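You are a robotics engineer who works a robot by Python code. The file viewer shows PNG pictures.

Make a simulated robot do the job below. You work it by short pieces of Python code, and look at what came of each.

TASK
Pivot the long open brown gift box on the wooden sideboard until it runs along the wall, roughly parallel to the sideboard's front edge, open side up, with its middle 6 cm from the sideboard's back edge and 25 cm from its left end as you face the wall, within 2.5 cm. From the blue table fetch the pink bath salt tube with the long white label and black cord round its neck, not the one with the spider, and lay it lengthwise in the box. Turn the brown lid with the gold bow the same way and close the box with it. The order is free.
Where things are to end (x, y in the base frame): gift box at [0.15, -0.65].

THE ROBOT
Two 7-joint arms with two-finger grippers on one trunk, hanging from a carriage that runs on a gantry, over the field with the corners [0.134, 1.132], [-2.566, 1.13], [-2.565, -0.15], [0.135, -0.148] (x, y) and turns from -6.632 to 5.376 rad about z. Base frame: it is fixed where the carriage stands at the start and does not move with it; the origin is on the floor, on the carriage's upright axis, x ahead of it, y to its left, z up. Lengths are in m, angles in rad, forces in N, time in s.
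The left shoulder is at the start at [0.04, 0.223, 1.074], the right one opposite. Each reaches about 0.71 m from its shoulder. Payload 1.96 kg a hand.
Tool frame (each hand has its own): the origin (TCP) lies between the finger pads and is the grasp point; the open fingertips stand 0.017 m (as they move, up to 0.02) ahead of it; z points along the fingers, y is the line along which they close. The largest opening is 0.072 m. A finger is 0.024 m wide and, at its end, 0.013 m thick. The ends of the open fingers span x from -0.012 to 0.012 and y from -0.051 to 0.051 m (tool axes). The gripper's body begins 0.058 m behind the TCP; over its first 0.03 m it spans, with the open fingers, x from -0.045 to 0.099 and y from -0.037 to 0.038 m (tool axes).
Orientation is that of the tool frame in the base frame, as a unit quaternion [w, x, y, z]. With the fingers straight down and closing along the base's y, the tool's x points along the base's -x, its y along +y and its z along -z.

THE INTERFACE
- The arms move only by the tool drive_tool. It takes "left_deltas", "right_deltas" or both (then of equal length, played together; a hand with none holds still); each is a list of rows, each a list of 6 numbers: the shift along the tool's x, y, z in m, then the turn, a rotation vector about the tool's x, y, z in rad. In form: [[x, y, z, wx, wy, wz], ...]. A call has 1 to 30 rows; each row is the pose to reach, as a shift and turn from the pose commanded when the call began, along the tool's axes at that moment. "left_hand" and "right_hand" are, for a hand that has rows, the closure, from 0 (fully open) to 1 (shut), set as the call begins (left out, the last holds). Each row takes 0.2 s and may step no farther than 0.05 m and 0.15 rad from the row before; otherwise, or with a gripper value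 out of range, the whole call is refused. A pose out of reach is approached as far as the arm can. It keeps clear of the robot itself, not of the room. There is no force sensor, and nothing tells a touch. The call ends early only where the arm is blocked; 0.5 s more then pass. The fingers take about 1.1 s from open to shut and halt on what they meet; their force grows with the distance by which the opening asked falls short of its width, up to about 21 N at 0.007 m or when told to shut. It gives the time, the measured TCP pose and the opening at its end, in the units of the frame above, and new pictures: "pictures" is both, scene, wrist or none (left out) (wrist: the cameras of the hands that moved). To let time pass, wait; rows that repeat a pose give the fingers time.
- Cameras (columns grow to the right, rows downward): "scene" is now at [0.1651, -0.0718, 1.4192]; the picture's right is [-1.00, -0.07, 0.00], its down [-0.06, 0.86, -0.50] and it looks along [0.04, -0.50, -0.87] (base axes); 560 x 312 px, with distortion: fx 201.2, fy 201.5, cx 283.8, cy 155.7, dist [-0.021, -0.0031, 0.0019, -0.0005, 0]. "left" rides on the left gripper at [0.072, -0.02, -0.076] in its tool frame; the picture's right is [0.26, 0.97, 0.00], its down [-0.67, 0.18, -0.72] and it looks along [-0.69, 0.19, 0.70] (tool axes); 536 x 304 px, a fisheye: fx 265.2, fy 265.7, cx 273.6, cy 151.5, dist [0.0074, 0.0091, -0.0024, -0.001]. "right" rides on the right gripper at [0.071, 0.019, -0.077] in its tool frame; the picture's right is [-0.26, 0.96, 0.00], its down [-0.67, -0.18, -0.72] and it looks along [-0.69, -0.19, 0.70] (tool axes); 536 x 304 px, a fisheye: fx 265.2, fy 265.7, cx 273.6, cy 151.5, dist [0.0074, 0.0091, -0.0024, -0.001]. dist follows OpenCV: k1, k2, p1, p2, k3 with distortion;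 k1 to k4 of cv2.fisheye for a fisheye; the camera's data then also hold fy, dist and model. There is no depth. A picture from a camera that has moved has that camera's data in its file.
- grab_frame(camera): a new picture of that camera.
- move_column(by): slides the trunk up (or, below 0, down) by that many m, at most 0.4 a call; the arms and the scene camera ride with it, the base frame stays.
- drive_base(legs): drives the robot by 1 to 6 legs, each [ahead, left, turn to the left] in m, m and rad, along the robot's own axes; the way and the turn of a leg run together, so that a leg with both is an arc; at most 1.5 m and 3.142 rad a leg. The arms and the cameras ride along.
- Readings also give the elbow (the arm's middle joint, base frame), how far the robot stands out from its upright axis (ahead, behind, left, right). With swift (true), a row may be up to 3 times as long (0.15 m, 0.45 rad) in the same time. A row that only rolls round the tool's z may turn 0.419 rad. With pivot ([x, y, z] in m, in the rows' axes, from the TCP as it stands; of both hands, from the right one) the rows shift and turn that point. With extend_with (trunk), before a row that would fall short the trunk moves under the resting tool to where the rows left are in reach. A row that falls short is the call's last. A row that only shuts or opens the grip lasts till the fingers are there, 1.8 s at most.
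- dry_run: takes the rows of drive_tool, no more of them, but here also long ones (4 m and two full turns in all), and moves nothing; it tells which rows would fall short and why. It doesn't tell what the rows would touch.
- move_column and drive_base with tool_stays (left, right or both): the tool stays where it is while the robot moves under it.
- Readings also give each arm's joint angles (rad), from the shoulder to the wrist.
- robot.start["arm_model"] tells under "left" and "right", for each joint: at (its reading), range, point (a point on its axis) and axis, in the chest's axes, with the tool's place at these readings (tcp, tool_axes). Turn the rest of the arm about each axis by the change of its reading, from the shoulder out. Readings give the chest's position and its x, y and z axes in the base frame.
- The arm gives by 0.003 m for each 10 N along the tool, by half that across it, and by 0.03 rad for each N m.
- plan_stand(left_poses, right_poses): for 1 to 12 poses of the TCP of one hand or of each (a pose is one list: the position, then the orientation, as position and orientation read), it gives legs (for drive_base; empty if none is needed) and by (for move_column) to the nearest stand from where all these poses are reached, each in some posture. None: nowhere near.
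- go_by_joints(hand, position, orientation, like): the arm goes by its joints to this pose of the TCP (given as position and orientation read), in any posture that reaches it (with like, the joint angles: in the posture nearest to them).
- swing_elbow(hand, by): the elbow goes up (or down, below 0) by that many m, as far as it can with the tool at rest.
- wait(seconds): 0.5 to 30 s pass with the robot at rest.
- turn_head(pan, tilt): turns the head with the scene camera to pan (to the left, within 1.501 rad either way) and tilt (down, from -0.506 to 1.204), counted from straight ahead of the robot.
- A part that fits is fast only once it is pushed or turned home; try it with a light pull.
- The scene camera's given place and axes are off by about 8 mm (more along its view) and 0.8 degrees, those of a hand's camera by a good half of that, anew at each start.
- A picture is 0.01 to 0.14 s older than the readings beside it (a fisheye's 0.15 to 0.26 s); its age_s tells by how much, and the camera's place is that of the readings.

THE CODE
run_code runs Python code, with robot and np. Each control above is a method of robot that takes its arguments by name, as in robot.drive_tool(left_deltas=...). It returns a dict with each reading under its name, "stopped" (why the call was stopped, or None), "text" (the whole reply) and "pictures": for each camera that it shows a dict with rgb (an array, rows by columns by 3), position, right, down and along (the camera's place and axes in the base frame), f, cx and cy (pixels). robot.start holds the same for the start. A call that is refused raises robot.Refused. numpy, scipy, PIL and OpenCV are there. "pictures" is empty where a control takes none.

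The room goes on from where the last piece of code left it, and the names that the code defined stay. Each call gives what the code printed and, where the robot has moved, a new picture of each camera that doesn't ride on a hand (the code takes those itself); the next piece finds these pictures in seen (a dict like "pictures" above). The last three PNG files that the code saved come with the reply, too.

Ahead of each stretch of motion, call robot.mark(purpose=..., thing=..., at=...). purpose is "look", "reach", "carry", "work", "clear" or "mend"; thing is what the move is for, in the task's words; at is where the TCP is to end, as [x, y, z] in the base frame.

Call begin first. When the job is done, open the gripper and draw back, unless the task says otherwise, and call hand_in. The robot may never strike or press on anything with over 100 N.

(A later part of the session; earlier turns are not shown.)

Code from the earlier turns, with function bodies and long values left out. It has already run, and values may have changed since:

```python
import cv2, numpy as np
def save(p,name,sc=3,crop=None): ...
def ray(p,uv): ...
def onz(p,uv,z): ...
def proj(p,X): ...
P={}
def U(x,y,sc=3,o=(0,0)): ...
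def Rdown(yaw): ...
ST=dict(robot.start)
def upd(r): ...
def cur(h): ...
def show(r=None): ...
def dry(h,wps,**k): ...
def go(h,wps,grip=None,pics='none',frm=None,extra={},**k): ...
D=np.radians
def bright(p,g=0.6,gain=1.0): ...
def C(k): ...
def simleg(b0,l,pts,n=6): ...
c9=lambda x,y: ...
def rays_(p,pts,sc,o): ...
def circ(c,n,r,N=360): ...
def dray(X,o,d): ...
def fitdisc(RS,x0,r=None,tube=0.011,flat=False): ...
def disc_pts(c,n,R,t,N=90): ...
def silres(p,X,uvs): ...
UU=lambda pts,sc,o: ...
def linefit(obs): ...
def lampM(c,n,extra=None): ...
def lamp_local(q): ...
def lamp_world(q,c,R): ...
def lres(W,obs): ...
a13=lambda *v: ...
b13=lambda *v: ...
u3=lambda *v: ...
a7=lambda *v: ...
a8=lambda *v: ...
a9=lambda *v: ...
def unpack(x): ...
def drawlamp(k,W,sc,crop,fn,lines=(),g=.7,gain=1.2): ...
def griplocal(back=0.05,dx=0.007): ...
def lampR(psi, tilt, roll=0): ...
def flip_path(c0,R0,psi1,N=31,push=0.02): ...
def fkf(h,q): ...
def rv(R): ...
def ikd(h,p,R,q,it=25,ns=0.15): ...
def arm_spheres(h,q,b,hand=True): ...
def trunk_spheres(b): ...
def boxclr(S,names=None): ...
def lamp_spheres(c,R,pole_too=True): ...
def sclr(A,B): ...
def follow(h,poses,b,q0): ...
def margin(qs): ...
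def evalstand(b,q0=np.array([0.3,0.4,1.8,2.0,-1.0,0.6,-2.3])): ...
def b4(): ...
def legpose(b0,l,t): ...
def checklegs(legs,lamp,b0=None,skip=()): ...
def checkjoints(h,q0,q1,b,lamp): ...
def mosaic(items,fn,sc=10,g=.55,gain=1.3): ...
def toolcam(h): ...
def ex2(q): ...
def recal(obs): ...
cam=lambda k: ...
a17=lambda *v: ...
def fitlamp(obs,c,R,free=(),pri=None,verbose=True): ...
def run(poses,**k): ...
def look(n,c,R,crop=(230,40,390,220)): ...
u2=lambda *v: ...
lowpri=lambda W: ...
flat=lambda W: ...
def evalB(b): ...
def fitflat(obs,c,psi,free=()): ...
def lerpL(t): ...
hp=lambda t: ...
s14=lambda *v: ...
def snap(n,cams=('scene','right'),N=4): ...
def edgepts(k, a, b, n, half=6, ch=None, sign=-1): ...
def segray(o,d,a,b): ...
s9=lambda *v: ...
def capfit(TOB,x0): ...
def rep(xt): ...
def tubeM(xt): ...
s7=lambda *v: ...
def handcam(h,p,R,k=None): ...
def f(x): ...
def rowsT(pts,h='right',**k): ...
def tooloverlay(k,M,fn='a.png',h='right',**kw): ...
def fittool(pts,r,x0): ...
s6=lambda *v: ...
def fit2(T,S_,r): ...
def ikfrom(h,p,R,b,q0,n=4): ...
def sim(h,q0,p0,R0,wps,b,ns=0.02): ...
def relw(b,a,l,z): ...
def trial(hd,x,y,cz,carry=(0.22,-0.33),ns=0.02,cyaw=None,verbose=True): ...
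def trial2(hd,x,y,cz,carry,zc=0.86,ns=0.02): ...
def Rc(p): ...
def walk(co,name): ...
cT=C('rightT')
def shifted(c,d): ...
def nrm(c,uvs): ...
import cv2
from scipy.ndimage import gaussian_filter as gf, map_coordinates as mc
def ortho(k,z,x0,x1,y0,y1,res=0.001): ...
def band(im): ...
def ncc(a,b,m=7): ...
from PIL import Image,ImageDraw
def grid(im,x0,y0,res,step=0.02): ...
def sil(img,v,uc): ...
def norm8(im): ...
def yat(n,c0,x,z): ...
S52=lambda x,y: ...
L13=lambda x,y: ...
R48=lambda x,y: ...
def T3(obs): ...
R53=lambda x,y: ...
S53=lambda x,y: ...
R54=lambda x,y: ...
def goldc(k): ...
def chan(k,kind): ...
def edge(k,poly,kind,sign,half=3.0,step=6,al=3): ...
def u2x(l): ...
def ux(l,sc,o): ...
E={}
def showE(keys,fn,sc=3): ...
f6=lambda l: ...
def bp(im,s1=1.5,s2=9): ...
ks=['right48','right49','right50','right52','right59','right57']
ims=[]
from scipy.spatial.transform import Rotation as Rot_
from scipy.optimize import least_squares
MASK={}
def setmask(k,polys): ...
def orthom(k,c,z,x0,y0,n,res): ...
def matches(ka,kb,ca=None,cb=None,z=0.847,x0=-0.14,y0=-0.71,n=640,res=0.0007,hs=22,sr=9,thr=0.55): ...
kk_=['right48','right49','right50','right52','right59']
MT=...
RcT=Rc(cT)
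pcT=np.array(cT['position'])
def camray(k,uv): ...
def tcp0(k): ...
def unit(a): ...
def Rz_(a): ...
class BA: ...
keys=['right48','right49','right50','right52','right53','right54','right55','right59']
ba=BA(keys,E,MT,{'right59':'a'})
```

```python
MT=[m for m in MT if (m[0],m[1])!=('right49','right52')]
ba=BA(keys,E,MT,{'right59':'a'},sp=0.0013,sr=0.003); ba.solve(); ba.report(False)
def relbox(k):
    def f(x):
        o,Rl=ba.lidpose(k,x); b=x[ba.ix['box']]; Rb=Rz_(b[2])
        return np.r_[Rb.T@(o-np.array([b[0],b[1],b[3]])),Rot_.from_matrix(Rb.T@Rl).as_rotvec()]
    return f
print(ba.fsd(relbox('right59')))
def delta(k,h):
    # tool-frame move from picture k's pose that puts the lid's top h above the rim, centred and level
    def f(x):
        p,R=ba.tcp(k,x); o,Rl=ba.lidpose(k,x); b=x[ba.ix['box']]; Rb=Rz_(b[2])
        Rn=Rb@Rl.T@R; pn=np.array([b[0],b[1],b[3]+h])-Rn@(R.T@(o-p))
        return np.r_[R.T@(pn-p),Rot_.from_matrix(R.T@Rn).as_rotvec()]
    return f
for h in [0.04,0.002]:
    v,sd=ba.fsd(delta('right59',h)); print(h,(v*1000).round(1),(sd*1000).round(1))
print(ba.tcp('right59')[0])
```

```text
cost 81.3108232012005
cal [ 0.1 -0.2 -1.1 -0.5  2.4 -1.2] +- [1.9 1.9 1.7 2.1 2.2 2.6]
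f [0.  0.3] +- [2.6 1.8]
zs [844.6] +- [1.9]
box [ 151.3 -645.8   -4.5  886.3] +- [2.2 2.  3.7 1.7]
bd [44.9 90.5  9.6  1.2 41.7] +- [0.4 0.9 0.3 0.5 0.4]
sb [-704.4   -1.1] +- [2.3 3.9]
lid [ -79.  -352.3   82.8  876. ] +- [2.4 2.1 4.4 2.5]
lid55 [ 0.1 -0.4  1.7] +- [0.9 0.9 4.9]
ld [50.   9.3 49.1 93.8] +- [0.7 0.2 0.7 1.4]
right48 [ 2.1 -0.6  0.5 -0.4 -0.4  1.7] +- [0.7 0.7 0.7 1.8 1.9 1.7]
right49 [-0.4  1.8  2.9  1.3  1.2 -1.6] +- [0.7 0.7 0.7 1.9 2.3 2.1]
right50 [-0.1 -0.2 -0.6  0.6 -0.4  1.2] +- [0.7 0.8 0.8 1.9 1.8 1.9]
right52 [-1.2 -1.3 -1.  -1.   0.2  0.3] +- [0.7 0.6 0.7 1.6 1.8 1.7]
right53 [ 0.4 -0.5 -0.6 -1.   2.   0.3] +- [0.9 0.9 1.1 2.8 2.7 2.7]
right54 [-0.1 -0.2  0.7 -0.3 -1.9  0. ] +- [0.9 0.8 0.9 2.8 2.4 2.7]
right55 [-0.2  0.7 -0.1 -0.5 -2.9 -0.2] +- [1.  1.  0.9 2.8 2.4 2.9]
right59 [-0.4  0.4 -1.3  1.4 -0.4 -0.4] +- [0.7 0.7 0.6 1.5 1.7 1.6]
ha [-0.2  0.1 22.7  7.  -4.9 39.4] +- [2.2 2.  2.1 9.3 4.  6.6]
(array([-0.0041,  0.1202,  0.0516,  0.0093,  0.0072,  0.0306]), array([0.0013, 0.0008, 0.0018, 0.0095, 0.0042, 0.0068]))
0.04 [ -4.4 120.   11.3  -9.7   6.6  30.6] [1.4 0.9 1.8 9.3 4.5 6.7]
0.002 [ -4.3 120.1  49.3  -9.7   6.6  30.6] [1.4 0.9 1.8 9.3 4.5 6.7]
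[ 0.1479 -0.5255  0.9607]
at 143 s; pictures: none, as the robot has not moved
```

```python
dv=np.array([-0.0043,0.120,0.0133,-0.005,0.006,0.0306])
s=[0.05,0.2,0.42,0.65,0.84,0.96,1.0]
rws=[[dv[0]*a,dv[1]*a,dv[2]*a**3,dv[3]*a,dv[4]*a,dv[5]*a] for a in s]
rws=[[float(v) for v in r_] for r_ in rws]
print(robot.dry_run(right_deltas=rws)['text'][:200])
robot.mark(purpose='carry',thing='brown lid with the gold bow',at=[0.151,-0.646,0.911])
r=robot.drive_tool(right_deltas=rws); upd(r); show()
snap(60,['right','scene'],N=24)
save(bright(P['right60']['rgb']),'a.png',2)
save(bright(P['scene60']['rgb']),'b.png',10,(310,95,410,185))
```

```text
every row is in reach
t 145.1 stopped None base [-0.0825, -0.1119, -0.428] chest [-0.0802, -0.1128, 1.2348]
left [0.3657 0.1375 1.1017] yaw 75.9 z [ 0.0028 -0.0003 -1.    ] w 0.072 q [2.95, 1.086, 0.243, 1.936, 1.412, -0.449, -2.452] elb [0.1864, 0.2601, 1.3568]
right [ 0.1524 -0.6468  0.948 ] yaw 2.1 z [ 0.0042 -0.0099 -0.9999] w 0.0167 q [1.897, 0.768, 0.674, 1.286, 0.977, -0.393, 1.641] elb [-0.0281, -0.5683, 1.2807]
at 145 s; pictures: scene, a.png, b.png
```

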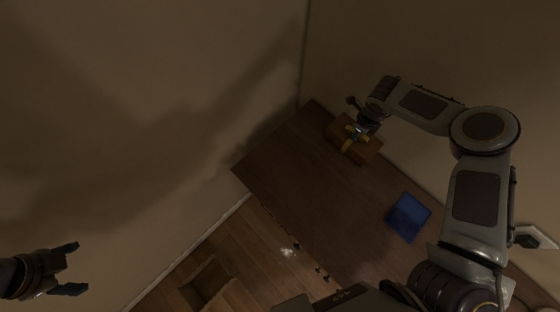

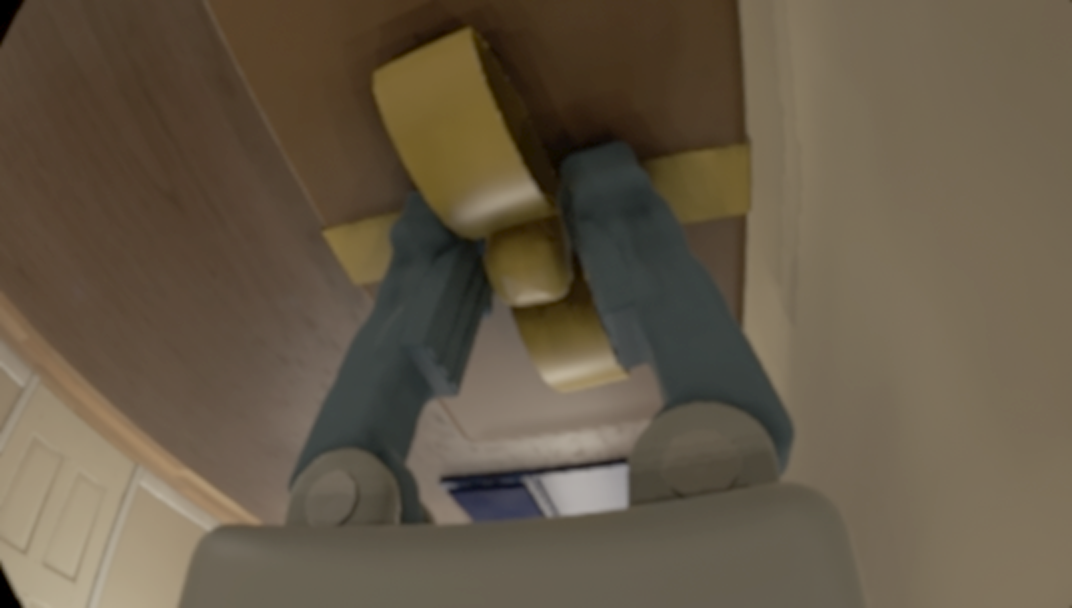

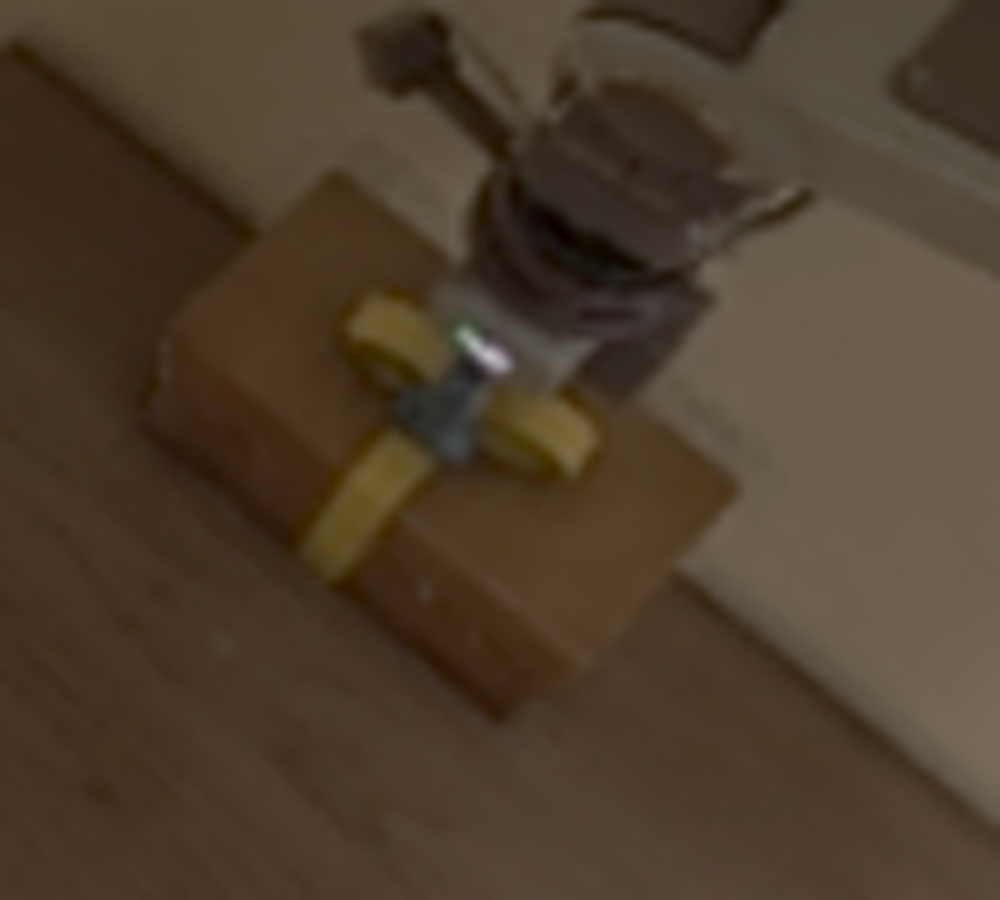

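```python
def bacam(k):
    c=dict(C(k))
    if k in ba.keys:
        p_,R_=ba.cam(k); c['position']=p_; c['right'],c['down'],c['along']=R_[:,0],R_[:,1],R_[:,2]
    return c
def lidedges(k):
    E[k,'lRp']=np.r_[edge(k,u2x([(338,226),(388,213)]),'y',-1,step=4,al=2),edge(k,u2x([(655,158),(738,146)]),'y',-1,step=5,al=2)]
    E[k,'lRm']=np.r_[edge(k,u2x([(363,283),(376,281)]),'y',+1,step=3,al=1.5),edge(k,u2x([(694,225),(738,216)]),'y',+1,step=5,al=2)]
    E[k,'lEf']=edge(k,u2x([(329,240),(349,274)]),'y',+1,step=4,al=2)
    E[k,'lEb']=edge(k,u2x([(751,156),(750,205)]),'y',-1,step=4,al=2)
    E[k,'lF']=edge(k,u2x([(207,8),(260,110),(318,213)]),'n',-1)
    E[k,'lX']=edge(k,u2x([(490,442),(560,434),(630,425)]),'b',-1)
lidedges('right60')
setmask('right60',[[(45,3),(197,3),(315,235),(362,300),(285,480),(278,515),(262,512),(130,410),(5,280),(3,60)]])
zs_=ba.x[ba.ix['zs']][0]
def rematch(kk_,pairs=None):
    out=[]
    for i,ka in enumerate(kk_):
        for kb in kk_[i+1:]:
            m_=matches(ka,kb,bacam(ka),bacam(kb),z=zs_,sr=7,thr=0.55)
            if len(m_)>=3:
                dd=np.array([a[6] for a in m_]); md=np.median(dd,0); m_=[a for a in m_ if abs(a[6][1]-md[1])<0.0025]
                print(ka,kb,len(m_),md.round(4),dd.std(0).round(4),np.mean([a[7] for a in m_]).round(2)); out+=m_
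    return out
kk_=['right48','right49','right50','right52','right59','right60']
MT=rematch(kk_)
keys2=keys+['right60']
ba=BA(keys2,E,MT,{'right59':'a','right60':'a'},sp=0.0013,sr=0.003); ba.solve()
MT=rematch(kk_)
ba=BA(keys2,E,MT,{'right59':'a','right60':'a'},sp=0.0013,sr=0.003); ba.solve(); ba.report()
v,sd=ba.fsd(relbox('right60')); print('lid-box',(v*1000).round(1),(sd*1000).round(1))
v,sd=ba.fsd(delta('right60',0.03)); print((v*1000).round(1),(sd*1000).round(1))
```

```text
right48 right49 42 [ 0.0001 -0.0004] [0.0011 0.0003] 0.72
right48 right50 7 [ 0.0005 -0.0001] [0.001  0.0003] 0.63
right48 right52 69 [ 0. -0.] [0.0008 0.0002] 0.79
right48 right59 77 [ 0.0001 -0.    ] [0.0009 0.0002] 0.82
right48 right60 57 [-0.0001 -0.0006] [0.0012 0.0003] 0.75
right49 right50 83 [-0.      0.0001] [0.0007 0.0003] 0.83
right49 right52 87 [0.0001 0.0001] [0.0009 0.0004] 0.76
right49 right59 24 [0.0003 0.0006] [0.0013 0.0004] 0.7
right49 right60 128 [-0.0001 -0.0005] [0.0007 0.0006] 0.83
right50 right52 33 [-0.  0.] [0.0011 0.0007] 0.69
right50 right60 77 [-0.0001 -0.0005] [0.0005 0.0005] 0.82
right52 right59 66 [-0.0001  0.    ] [0.0009 0.0002] 0.81
right52 right60 97 [-0.0001 -0.001 ] [0.001  0.0005] 0.78
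right59 right60 73 [-0.0001 -0.0005] [0.0009 0.0005] 0.74
cost 192.4667661305499
right48 right49 42 [0.0002 0.0006] [0.0012 0.0003] 0.71
right48 right50 6 [-0.0003  0.0012] [0.0008 0.0005] 0.63
right48 right52 68 [-0.0002  0.0002] [0.0008 0.0002] 0.78
right48 right59 76 [-0.0001  0.0001] [0.001  0.0002] 0.82
right48 right60 54 [-0.0003  0.0004] [0.0008 0.0002] 0.76
right49 right50 84 [-0.0001  0.0004] [0.0008 0.0003] 0.83
right49 right52 91 [-0.0001 -0.0004] [0.0009 0.0005] 0.76
right49 right59 22 [ 0.0002 -0.0005] [0.0013 0.0005] 0.71
right49 right60 129 [-0.0001 -0.0001] [0.0007 0.0003] 0.83
right50 right52 31 [-0.     -0.0007] [0.0009 0.0006] 0.7
right50 right60 76 [ 0.0002 -0.0006] [0.0004 0.0004] 0.83
right52 right59 67 [ 0.0001 -0.    ] [0.0009 0.0002] 0.81
right52 right60 99 [0.0002 0.0002] [0.001  0.0003] 0.78
right59 right60 75 [-0.0002  0.0002] [0.0011 0.0004] 0.74
cost 193.86851108022762
cal [ 0.2 -0.3 -0.7 -1.6  1.9 -1.1] +- [1.9 1.9 1.6 1.8 2.  2.6]
f [-0.   0.3] +- [2.5 1.4]
zs [845.2] +- [1.8]
box [ 151.7 -645.8   -4.6  886.8] +- [2.2 2.  3.6 1.7]
bd [44.7 90.   9.5  1.2 41.5] +- [0.3 0.9 0.3 0.5 0.4]
sb [-704.1   -1.8] +- [2.2 3.8]
lid [ -78.9 -352.4   82.4  875.7] +- [2.4 2.1 4.4 2.5]
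lid55 [ 0.1 -0.4  1.6] +- [0.9 0.9 4.9]
ld [50.   9.3 49.  93.8] +- [0.7 0.2 0.7 1.4]
right48 [ 2.1 -1.  -0.1 -1.3 -1.6  1.2] +- [0.6 0.7 0.7 1.7 1.7 1.5]
right49 [-0.   1.8  3.2  1.7  2.7 -2.4] +- [0.6 0.6 0.6 1.3 1.4 1.4]
right50 [ 0.3 -0.2 -0.   0.5  1.   1.6] +- [0.6 0.7 0.7 1.6 1.5 1.6]
right52 [-1.6 -1.5 -1.4 -1.6 -0.4  0.5] +- [0.7 0.6 0.6 1.4 1.4 1.4]
right53 [ 0.4 -0.4 -0.6 -0.9  2.   0.3] +- [0.9 0.9 1.1 2.8 2.7 2.7]
right54 [-0.1 -0.3  0.7 -0.3 -1.7 -0. ] +- [0.9 0.8 0.9 2.8 2.4 2.7]
right55 [-0.3  0.7 -0.1 -0.4 -2.7 -0.1] +- [1.  1.  0.9 2.8 2.3 2.9]
right59 [-0.6 -0.1 -1.5  0.7 -1.6 -0.7] +- [0.6 0.7 0.6 1.4 1.4 1.5]
right60 [-0.3  0.9  0.1  0.6  0.3  1. ] +- [0.6 0.7 0.6 1.3 1.3 1.4]
ha [-0.2  0.1 23.1 10.6 -2.2 42.2] +- [2.1 1.9 2.1 7.1 3.3 5.3]
{'prior': (-0.0, 0.54), ('right59', 'F'): (0.03, 0.51), ('right59', 'B'): (0.14, 0.08), ('right59', 'X'): (-0.01, 0.14), ('right59', 'Rp'): (-0.0, 0.46), ('right59', 'Rm'): (0.01, 0.31), ('right52', 'F'): (-0.18, 0.2), ('right52', 'B'): (-0.2, 0.11), ('right52', 'X'): (0.06, 0.13), ('right48', 'F'): (-0.09, 0.44), ('right48', 'B'): (0.06, 0.09), ('right48', 'X'): (-0.04, 0.21), ('right49', 'F'): (0.26, 0.15), ('right49', 'B'): (-0.02, 0.14), ('right50', 'F'): (-0.09, 0.43), ('right50', 'B'): (0.03, 0.1), ('right55', 'lRp'): (-0.07, 0.2), ('right55', 'lRm'): (0.23, 0.19), ('right55', 'lEf'): (0.09, 0.08), ('right55', 'lEb'): (-0.05, 0.19), ('right59', 'lRp'): (0.09, 0.26), ('right59', 'lRm'): (-0.21, 0.18), ('right59', 'lEf'): (-0.0, 0.17), ('right59', 'lEb'): (0.19, 0.26), ('right54', 'lRp'): (-0.04, 0.34), ('right54', 'lRm'): (0.16, 0.49), ('right54', 'lEf'): (0.16, 0.05), ('right54', 'lEb'): (-0.07, 0.23), ('right53', 'lRp'): (-0.07, 0.34), ('right53', 'lRm'): (-0.25, 0.16), ('right53', 'lEf'): (0.04, 0.05), ('right53',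 'lEb'): (0.27, 0.22), ('right53', 'lF'): (-0.33, 0.26), ('right53', 'lX'): (0.48, 0.48), ('right54', 'lF'): (-0.05, 0.08), ('right54', 'lX'): (-0.2, 0.31), ('right55', 'lF'): (-0.0, 0.11), ('right55', 'lX'): (-0.28, 0.36), ('right59', 'lF'): (0.19, 0.25), ('right59', 'lX'): (-0.24, 0.71), ('right59', 'SB'): (-0.18, 0.1), ('right48', 'SB'): (-0.09, 0.08), ('right52', 'SB'): (0.25, 0.08), ('right60', 'lRp'): (0.07, 0.46), ('right60', 'lRm'): (-0.02, 0.39), ('right60', 'lEf'): (-0.25, 0.12), ('right60', 'lEb'): (-0.21, 0.2), ('right60', 'lF'): (0.05, 0.29), ('right60', 'lX'): (0.28, 0.42), ('right48', 'right49'): (-0.2, 1.01), ('right48', 'right50'): (-0.25, 0.7), ('right48', 'right52'): (0.02, 0.76), ('right48', 'right59'): (-0.04, 0.74), ('right48', 'right60'): (0.06, 0.71), ('right49', 'right50'): (0.02, 0.82), ('right49', 'right52'): (0.03, 0.81), ('right49', 'right59'): (0.12, 0.97), ('right49', 'right60'): (-0.1, 0.78), ('right50', 'right52'): (0.11, 0.74), ('right50', 'right60'): (-0.02, 0.76), ('right52', 'right59'): (-0.01, 0.84), ('right52', 'right60'): (-0.05, 0.82), ('right59', 'right60'): (0.13, 0.93), 'bh': (0.01, 0.0)}
lid-box [ 0.  -0.3 38.8  2.9 -0.5 -0.3] [1.3 0.4 1.7 7.1 3.4 5.3]
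[-0.  -0.5  8.8 -2.9 -0.7 -0.3] [1.3 0.5 1.7 7.  3.5 5.3]
at 145 s; pictures: none, as the robot has not moved
```

```python
robot.mark(purpose='work',thing='brown lid with the gold bow',at=[0.152,-0.646,0.911])
rws=[[0,-0.0004,z_,-0.002,0,0] for z_ in (0.003,0.007,0.0105,0.0138)]
r=robot.drive_tool(right_deltas=rws); upd(r); show()
snap(61,['right','scene'],N=16)
lidedges('right61')
for n_ in ['lRp','lRm','lEf','lEb','lF','lX']:
    a_,b_=E['right60',n_],E['right61',n_]
    print(n_,len(a_),len(b_),(b_-a_).mean(0).round(2) if len(a_)==len(b_) else None)
save(bright(P['right61']['rgb']),'a.png',2)
save(bright(P['scene61']['rgb']),'b.png',10,(310,95,410,185))
```

```text
t 146.6 stopped None base [-0.0825, -0.1119, -0.428] chest [-0.0802, -0.1128, 1.2348]
left [0.3657 0.1376 1.1017] yaw 75.9 z [ 0.0028 -0.0003 -1.    ] w 0.072 q [2.95, 1.086, 0.243, 1.936, 1.412, -0.449, -2.452] elb [0.1864, 0.2601, 1.3568]
right [ 0.1527 -0.6466  0.9342] yaw 2.2 z [ 0.0042 -0.0099 -0.9999] w 0.0159 q [1.855, 0.759, 0.675, 1.267, 0.946, -0.384, 1.648] elb [-0.0277, -0.5675, 1.2719]
lRp 16 16 [0.04 0.04]
lRm 8 8 [0.04 0.31]
lEf 5 5 [-0.03  0.02]
lEb 7 7 [-0.14 -0.  ]
lF 20 20 [ 0.23 -0.12]
lX 12 12 [0.25 2.1 ]
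at 147 s; pictures: scene, a.png, b.png
```

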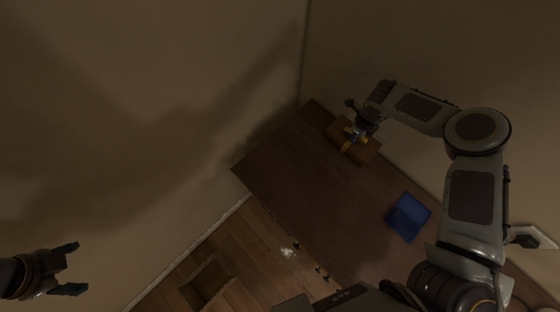

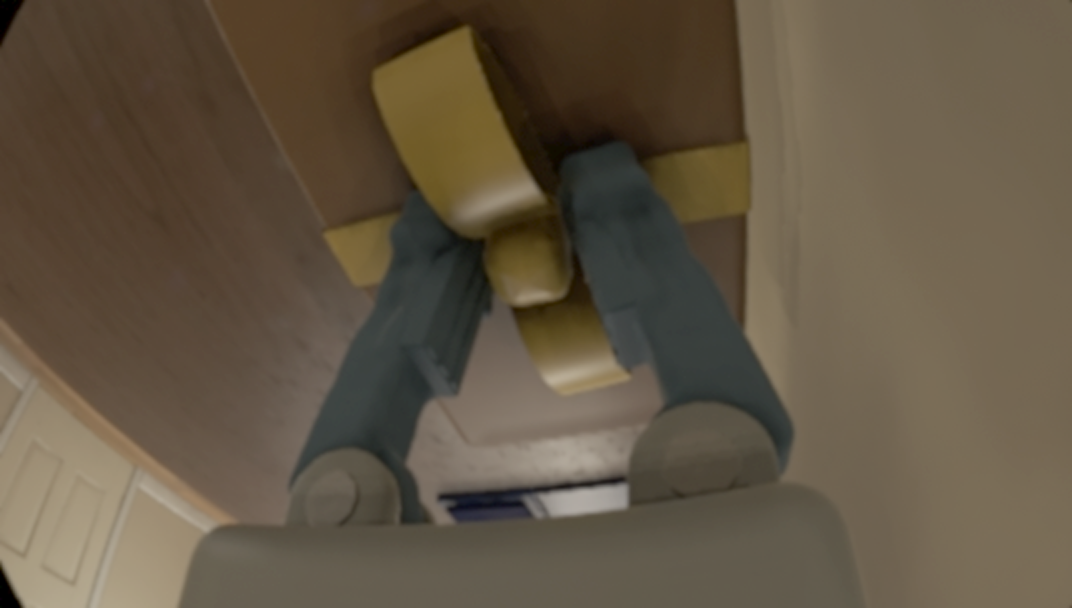

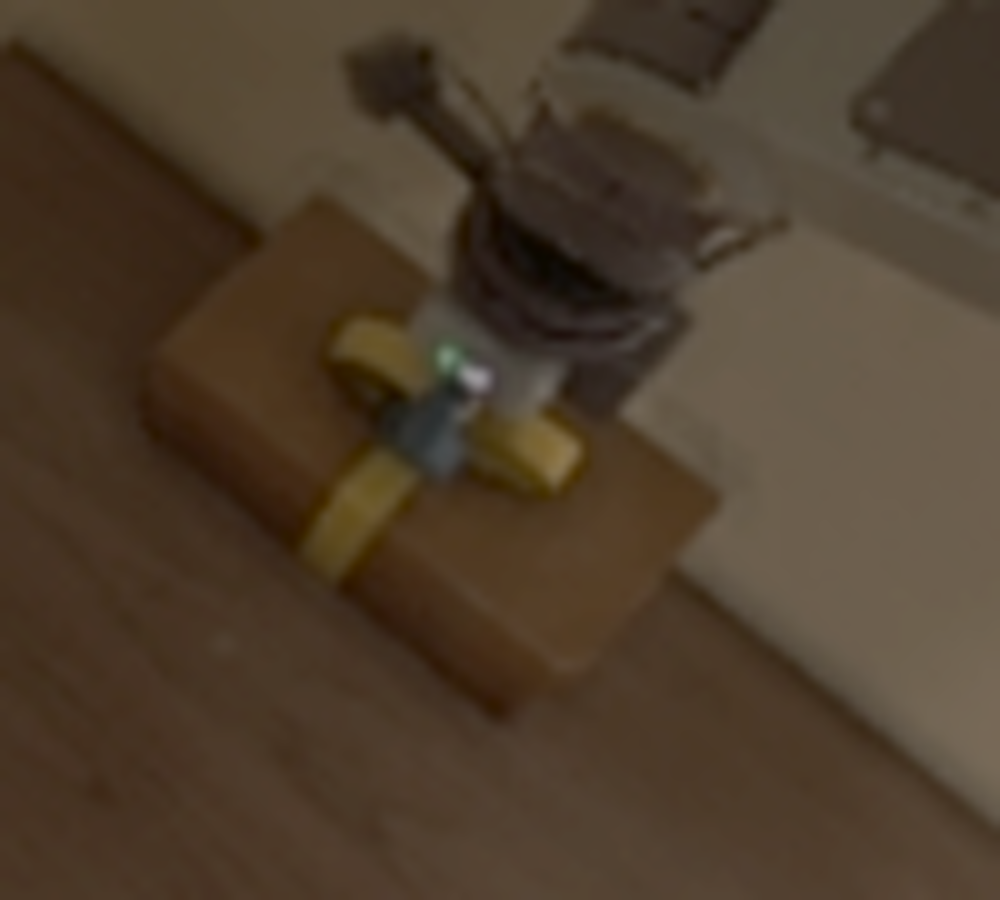

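```python
setmask('right61',[[(45,3),(197,3),(315,235),(362,300),(285,480),(278,515),(250,515),(130,440),(5,310),(3,60)]])
setmask('right53',[[(285,3),(362,3),(447,185),(420,185),(385,190)],[(680,3),(1060,3),(1068,125),(870,145),(845,305),(900,305),(1030,275),(1010,330),(960,405),(900,412),(850,470),(808,470),(805,420),(745,270),(712,180)],[(480,245),(535,345),(615,330),(640,370),(665,370),(665,400),(540,420),(520,430),(450,330),(475,280)]])
setmask('right54',[[(140,3),(218,3),(315,215),(342,270),(315,340),(230,200)],[(760,3),(1060,3),(1068,205),(965,205),(882,400),(900,412),(1040,385),(1040,420),(1000,490),(930,495),(860,515),(812,470),(805,420),(758,300)]])
setmask('right57',[[(755,3),(1060,3),(1068,102),(972,102),(922,290),(1068,275),(1068,330),(1010,415),(950,412),(900,450),(850,470),(848,378),(790,385),(755,310),(762,140)]])
setmask('right56',[[(165,3),(203,3),(315,230),(362,300),(340,350),(250,200)],[(760,3),(1060,3),(1068,182),(945,182),(872,382),(900,388),(1050,355),(1050,390),(990,480),(930,485),(860,510),(805,470),(798,420),(758,310)]])
def rematch2(kk_,x0):
    out=[]
    for i,ka in enumerate(kk_):
        for kb in kk_[i+1:]:
            m_=matches(ka,kb,bacam(ka),bacam(kb),z=zs_,x0=x0,sr=7,thr=0.55)
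            if len(m_)>=3:
                dd=np.array([a[6] for a in m_]); md=np.median(dd,0); m_=[a for a in m_ if abs(a[6][1]-md[1])<0.002]
                print(ka,kb,len(m_),md.round(4),dd.std(0).round(4),np.mean([a[7] for a in m_]).round(2)); out+=m_
    return out
zs_=ba.x[ba.ix['zs']][0]
MT1=rematch(['right48','right49','right50','right52','right59','right60','right61'])
MT2=[m for m in rematch2(['right48','right52','right59','right53','right54','right56','right57'],-0.35) if m[1] in ('right53','right54','right56','right57')]
save(bright(P['right49']['rgb']),'a.png',10,(50,185,160,270))
save(bright(P['right52']['rgb']),'b.png',10,(125,180,250,265))
```

```text
right48 right49 41 [ 0.0003 -0.    ] [0.0012 0.0003] 0.72
right48 right50 4 [-0.0003  0.0001] [0.0002 0.0002] 0.67
right48 right52 68 [ 0.0001 -0.    ] [0.0008 0.0002] 0.79
right48 right59 73 [ 0. -0.] [0.0008 0.0002] 0.82
right48 right60 55 [-0.0001 -0.0001] [0.0011 0.0002] 0.76
right48 right61 53 [-0.0009  0.0022] [0.001  0.0004] 0.75
right49 right50 83 [-0.0001  0.0001] [0.0007 0.0003] 0.83
right49 right52 90 [-0.  0.] [0.0009 0.0005] 0.76
right49 right59 22 [0.0002 0.    ] [0.0013 0.0005] 0.71
right49 right60 127 [-0.     -0.0001] [0.0007 0.0003] 0.83
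right49 right61 126 [-0.0007  0.0017] [0.0008 0.0005] 0.84
right50 right52 31 [-0.0001 -0.    ] [0.0009 0.0005] 0.7
right50 right60 76 [ 0.0001 -0.0001] [0.0004 0.0004] 0.82
right50 right61 72 [-0.0007  0.0014] [0.0006 0.0006] 0.82
right52 right59 67 [0. 0.] [0.0008 0.0002] 0.81
right52 right60 95 [ 0.     -0.0002] [0.001  0.0003] 0.78
right52 right61 91 [-0.0006  0.0018] [0.0011 0.0007] 0.78
right59 right60 74 [-0.0001 -0.0002] [0.001  0.0004] 0.74
right59 right61 64 [-0.001   0.0027] [0.0011 0.0006] 0.72
right60 right61 234 [-0.0008  0.0022] [0.001  0.0008] 0.84
right48 right52 10 [ 0.0001 -0.0001] [0.0016 0.0003] 0.76
right48 right59 26 [-0.0001 -0.0001] [0.0013 0.0002] 0.77
right52 right59 7 [-0.0007 -0.0001] [0.0011 0.0003] 0.71
right52 right53 5 [-0.0007 -0.0009] [0.0021 0.001 ] 0.66
right52 right54 4 [-0.0008 -0.0017] [0.0015 0.0007] 0.63
right52 right56 3 [-0.0037 -0.0028] [0.0013 0.0024] 0.59
right52 right57 8 [-0.0037 -0.0015] [0.0024 0.0009] 0.7
right53 right54 84 [0.0003 0.0003] [0.0006 0.0007] 0.86
right53 right56 28 [-0.0023 -0.002 ] [0.0009 0.0005] 0.85
right53 right57 51 [-0.0032 -0.0008] [0.0013 0.0008] 0.84
right54 right56 28 [-0.0028 -0.0014] [0.001  0.0005] 0.87
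right54 right57 28 [-0.0027 -0.    ] [0.0012 0.0008] 0.82
right56 right57 81 [0.0022 0.0022] [0.001  0.0006] 0.88
at 147 s; pictures: a.png, b.png
```

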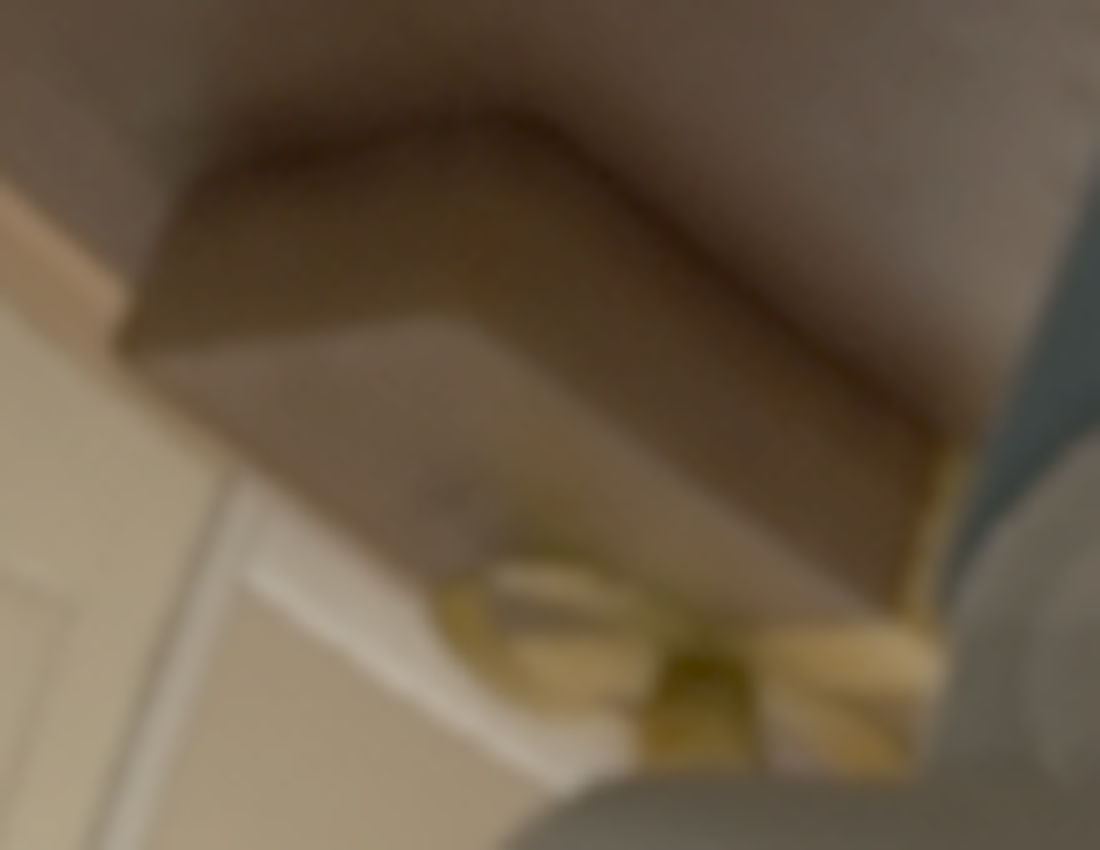

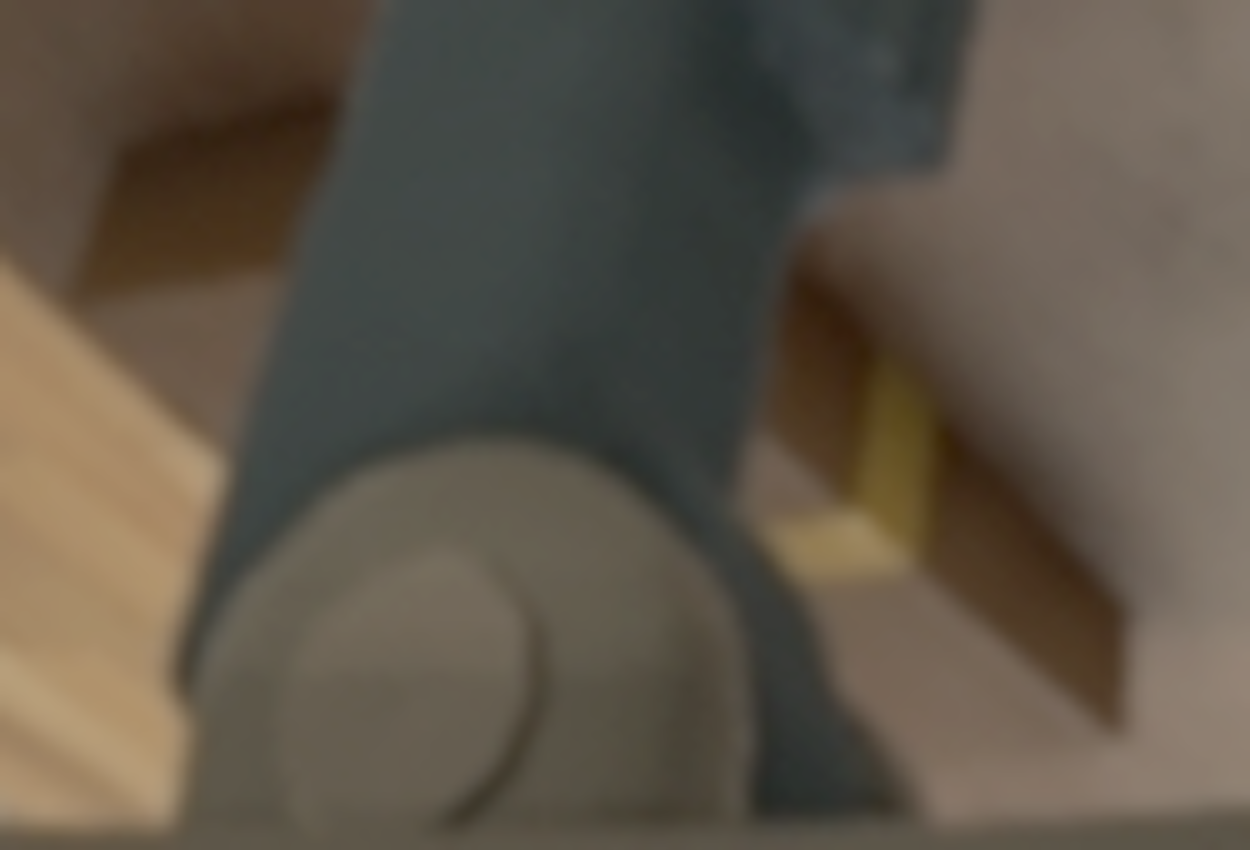

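```python
keys3=keys2+['right56','right57','right61']
ih={'right59':'a','right60':'a','right61':'b','right56':'c','right57':'d'}
MTa=MT1+[m for m in MT2 if m[0]!='right52' or m[1]=='right57']
ba=BA(keys3,E,MTa,ih,sp=0.0013,sr=0.003); ba.solve(); ba.report(False)
for k in ['right60','right61']:
    v,sd=ba.fsd(relbox(k)); print(k,'lid-box',(v*1000).round(1),(sd*1000).round(1))
print('lid height',ba.fsd(lambda x:np.array([x[ba.ix['lid']][3]-x[ba.ix['zs']][0]])))
print('move',(ba.tcp('right61')[0]-ba.tcp('right60')[0]).round(4))
zs_=ba.x[ba.ix['zs']][0]
def vh(k,ub,ut):
    c=bacam(k); Xb=np.ravel(onz(c,ub,zs_)); d=np.ravel(ray(c,ut)); t=np.linalg.norm((Xb-c['position'])[:2])/np.linalg.norm(d[:2]); return Xb.round(4),round(float(c['position'][2]+t*d[2]-zs_),4)
print(vh('right49',U(505,110,10,(50,185)),U(447,317,10,(50,185))),vh('right49',U(940,445,10,(50,185)),U(905,622,10,(50,185))))
print(vh('right52',U(940,405,10,(125,180)),U(917,567,10,(125,180))),vh('right52',U(875,345,10,(125,180)),U(855,510,10,(125,180))),vh('right52',U(1128,605,10,(125,180)),U(1120,740,10,(125,180))))
```

```text
cost 378.54197451931446
cal [ 0.3 -0.1 -0.3 -0.9  1.1 -1.7] +- [1.8 1.8 1.6 1.5 1.8 2.2]
f [-0.4  0.2] +- [2.4 1.3]
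zs [846.3] +- [1.6]
box [ 151.9 -645.7   -3.5  887.5] +- [2.  1.9 3.2 1.6]
bd [44.4 89.5  9.4  1.2 41.2] +- [0.2 0.8 0.3 0.5 0.3]
sb [-703.8   -1. ] +- [2.  3.7]
lid [ -78.9 -352.3   82.8  875.5] +- [2.  1.9 3.7 1.8]
lid55 [ 0.1 -0.5  1.9] +- [0.8 0.8 4.7]
ld [50.   9.3 49.1 94.2] +- [0.4 0.1 0.4 0.8]
right48 [ 2.  -1.4 -0.  -1.4 -1.1  1.2] +- [0.6 0.5 0.5 1.5 1.6 1.4]
right49 [ 0.   2.1  3.6  1.5  3.1 -2. ] +- [0.5 0.5 0.5 1.2 1.2 1.3]
right50 [0.1 0.3 0.6 0.6 0.5 1.3] +- [0.6 0.6 0.5 1.4 1.3 1.5]
right52 [-2.  -1.6 -1.4 -1.5  0.1  0.8] +- [0.6 0.5 0.6 1.3 1.3 1.3]
right53 [ 0.9 -0.4  0.2 -0.2  0.8 -0.4] +- [0.7 0.6 0.8 1.9 1.8 1.6]
right54 [-0.1  0.   0.9 -0.4  1.   0.9] +- [0.6 0.6 0.5 1.5 1.3 1.6]
right55 [-0.2  0.8  0.2 -0.6 -2.2 -0.2] +- [0.9 0.9 0.6 2.8 2.3 2.9]
right59 [-0.8 -0.5 -1.3  0.6 -1.3 -0.7] +- [0.5 0.5 0.5 1.3 1.4 1.4]
right60 [-0.3  1.2  0.4  0.6  0.4  1.4] +- [0.5 0.6 0.5 1.2 1.2 1.2]
right56 [ 0.4  0.  -2.3 -0.7 -1.4  0.6] +- [0.6 0.6 0.6 1.6 1.5 1.6]
right57 [ 0.2 -0.5 -1.1  1.7 -1.2 -0. ] +- [0.6 0.7 0.7 1.7 1.7 1.6]
right61 [-0.2  0.   0.4 -0.1  0.7 -0.9] +- [0.5 0.6 0.5 1.2 1.2 1.2]
ha [-0.3  0.3 23.6 12.5 -1.  42.6] +- [1.9 1.8 1.7 6.8 3.1 4.9]
hc [-0.   0.  23.1  2.5 -3.6 38.6] +- [1.9 1.8 1.7 8.4 3.6 6. ]
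hd [ 0.2  0.  22.9  1.6  4.1 35. ] +- [ 1.9  1.8  1.7 10.5 10.   7.7]
hb [ -0.5   0.2  23.8  18.7 -15.9  38. ] +- [1.9 1.8 1.7 8.6 3.6 6. ]
right60 lid-box [-0.3 -0.3 37.9  4.7 -1.5 -1.4] [0.9 0.3 0.9 6.8 3.2 5.1]
right61 lid-box [ 0.2 -0.8 23.9  9.4 13.   2.3] [0.9 0.3 0.9 8.6 3.7 6.1]
lid height (array([0.0293]), array([0.0009]))
move [ 0.0007 -0.0006 -0.0138]
(array([ 0.0204, -0.3882,  0.8463]), 0.0294) (array([-0.0645, -0.3996,  0.8463]), 0.028)
(array([-0.0822, -0.4046,  0.8463]), 0.0302) (array([-0.0619, -0.402 ,  0.8463]), 0.0299) (array([-0.1614, -0.4081,  0.8463]), 0.0278)
at 147 s; pictures: none, as the robot has not moved
```

```python
robot.mark(purpose='work',thing='brown lid with the gold bow',at=[0.152,-0.646,0.912])
zz=[0.003,0.009,0.015,0.020,0.023,0.025]; aa=[0.4,0.8,1,1,1,1]
rws=[[-0.0008*a,-0.0004*a,z_,-0.002*a,0.009*a,0] for z_,a in zip(zz,aa)]
r=robot.drive_tool(right_deltas=rws); upd(r); show()
snap(62,['right','scene'],N=16)
lidedges('right62')
for n_ in ['lRp','lRm','lEf','lEb','lF','lX']:
    a_,b_=E['right60',n_],E['right62',n_]
    print(n_,len(a_),len(b_),(b_-a_).mean(0).round(2) if len(a_)==len(b_) else None)
save(bright(P['right62']['rgb']),'a.png',2)
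save(bright(P['scene62']['rgb']),'b.png',10,(310,95,410,185))
```

```text
t 148.1 stopped None base [-0.0825, -0.1119, -0.428] chest [-0.0803, -0.1131, 1.235]
left [0.3644 0.1376 1.1026] yaw 75.9 z [ 0.0025 -0.0032 -1.    ] w 0.072 q [2.95, 1.087, 0.243, 1.936, 1.412, -0.449, -2.452] elb [0.1864, 0.2601, 1.3568]
right [ 0.1508 -0.6467  0.9133] yaw 2.1 z [ 0.0161 -0.0077 -0.9998] w 0.0159 q [1.791, 0.756, 0.682, 1.243, 0.887, -0.365, 1.656] elb [-0.0224, -0.569, 1.258]
lRp 16 16 [ 0.02 -0.24]
lRm 8 8 [-0.03 -0.01]
lEf 5 5 [ 0.31 -0.18]
lEb 7 7 [-0.09 -0.  ]
lF 20 20 [-0.34  0.19]
lX 12 12 [0.18 1.56]
at 148 s; pictures: scene, a.png, b.png
```

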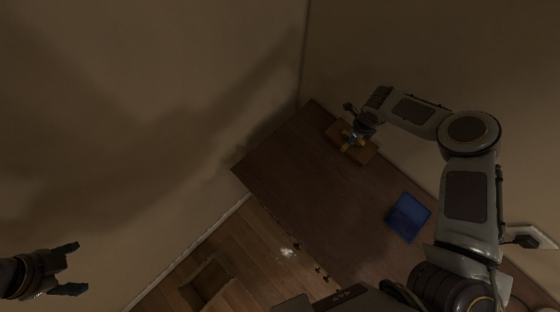

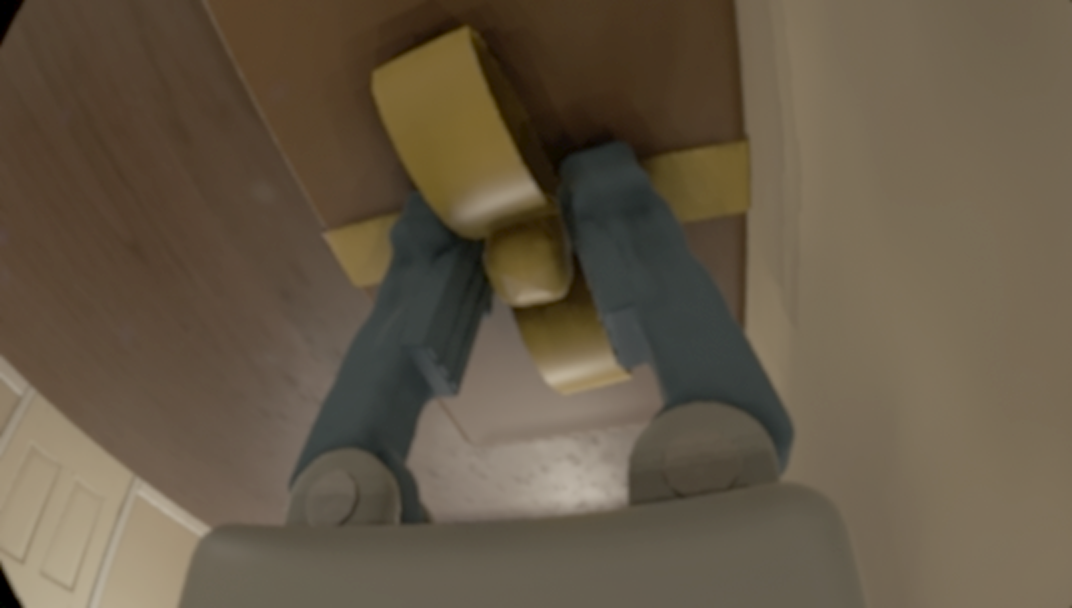

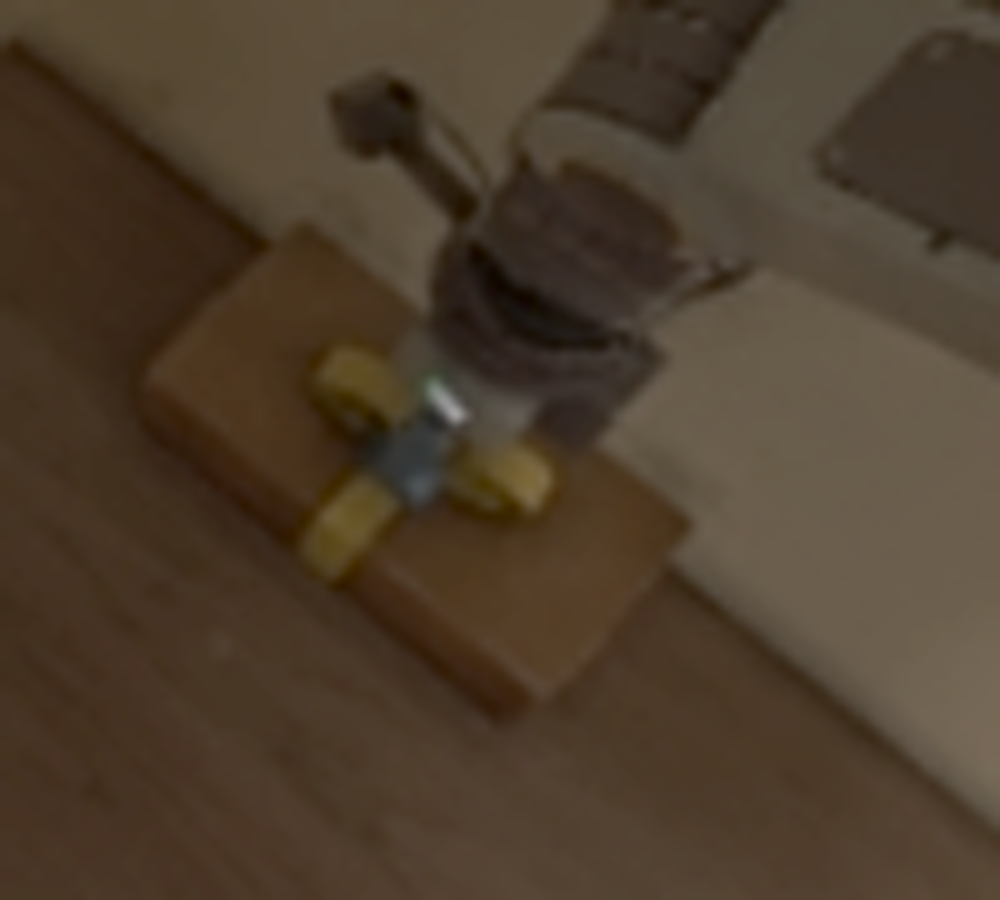

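```python
setmask('right62',[[(45,3),(195,3),(315,235),(362,300),(285,480),(278,515),(225,515),(130,460),(5,345),(3,60)]])
MT3=[]
for ka in ['right49','right50','right52','right60','right61']:
    m_=matches(ka,'right62',bacam(ka),C('right62'),z=zs_,sr=9,thr=0.55)
    dd=np.array([a[6] for a in m_]); md=np.median(dd,0); m_=[a for a in m_ if abs(a[6][1]-md[1])<0.0025]; print(ka,len(m_),md.round(4)); MT3+=m_
ih['right62']='e'
ba=BA(keys3+['right62'],E,MTa+MT3,ih,sp=0.0013,sr=0.003); ba.solve()
for k in ['right60','right61','right62']:
    v,sd=ba.fsd(relbox(k)); print(k,'lid-box',(v*1000).round(1),(sd*1000).round(1))
print(ba.x[ba.ix['box']],ba.x[ba.ix['sb']],ba.tcp('right62')[0])
```

```text
right49 133 [-0.0009  0.0035]
right50 85 [-0.0008  0.003 ]
right52 79 [-0.0007  0.0038]
right60 193 [-0.0014  0.0041]
right61 206 [-0.0012  0.0039]
cost 521.6995943840654
right60 lid-box [-0.4 -0.2 37.7  4.8 -1.6 -1.9] [0.9 0.3 0.9 6.8 3.1 5. ]
right61 lid-box [ 0.1 -0.8 23.8  9.3 13.   1.9] [0.9 0.3 0.9 8.6 3.7 6. ]
right62 lid-box [-0.1 -1.   2.7 10.7 -4.5  8. ] [0.9 0.3 0.9 8.6 3.7 6. ]
[ 0.1518 -0.6456 -0.0038  0.8876] [-0.7035 -0.0012] [ 0.1518 -0.646   0.9142]
at 148 s; pictures: none, as the robot has not moved
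```

```python
pe=np.array([0.20,-0.49,1.01])
robot.mark(purpose='clear',thing='brown lid with the gold bow',at=[float(v) for v in pe])
r=rowsT([(0,0,-0.0015),(0,0,-0.003),(0,0,-0.004)],right_hand=0.45); show()
if ST['right_width']>0.03:
    p,R=cur('right')
    wps=[(p+[0,0.002,0.04],R),(p+[0.012,0.04,0.075],Rdown(D(2))),(pe,Rdown(D(2)))]
    print(dry('right',wps))
    go('right',wps,grip=0.35,v=0.035); show()
    snap(63,['right','scene'],N=16)
    save(bright(P['right63']['rgb']),'a.png',2)
    save(bright(P['scene63']['rgb']),'b.png',10,(310,95,410,185))
```

```text
t 149.0 stopped None base [-0.0824, -0.112, -0.428] chest [-0.0791, -0.1135, 1.2362]
left [0.3647 0.1375 1.1028] yaw 75.9 z [ 0.0025 -0.0032 -1.    ] w 0.072 q [2.95, 1.086, 0.243, 1.934, 1.412, -0.449, -2.454] elb [0.1864, 0.2601, 1.3568]
right [ 0.1524 -0.6474  0.9143] yaw 2.2 z [ 0.0181 -0.0037 -0.9998] w 0.0391 q [1.796, 0.759, 0.681, 1.246, 0.89, -0.367, 1.655] elb [-0.0235, -0.5659, 1.2581]
every row is in reach
None
t 151.0 stopped None base [-0.0825, -0.112, -0.428] chest [-0.0793, -0.1131, 1.2363]
left [0.3645 0.1379 1.1029] yaw 75.9 z [ 0.0016  0.0012 -1.    ] w 0.072 q [2.95, 1.086, 0.243, 1.936, 1.412, -0.449, -2.452] elb [0.1864, 0.2601, 1.3568]
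right [ 0.1994 -0.4884  1.008 ] yaw 2.1 z [-0.0059 -0.0061 -1.    ] w 0.0464 q [2.03, 0.578, 0.902, 1.696, 1.133, -0.325, 2.169] elb [0.007, -0.5365, 1.3211]
at 151 s; pictures: scene, a.png, b.png
```

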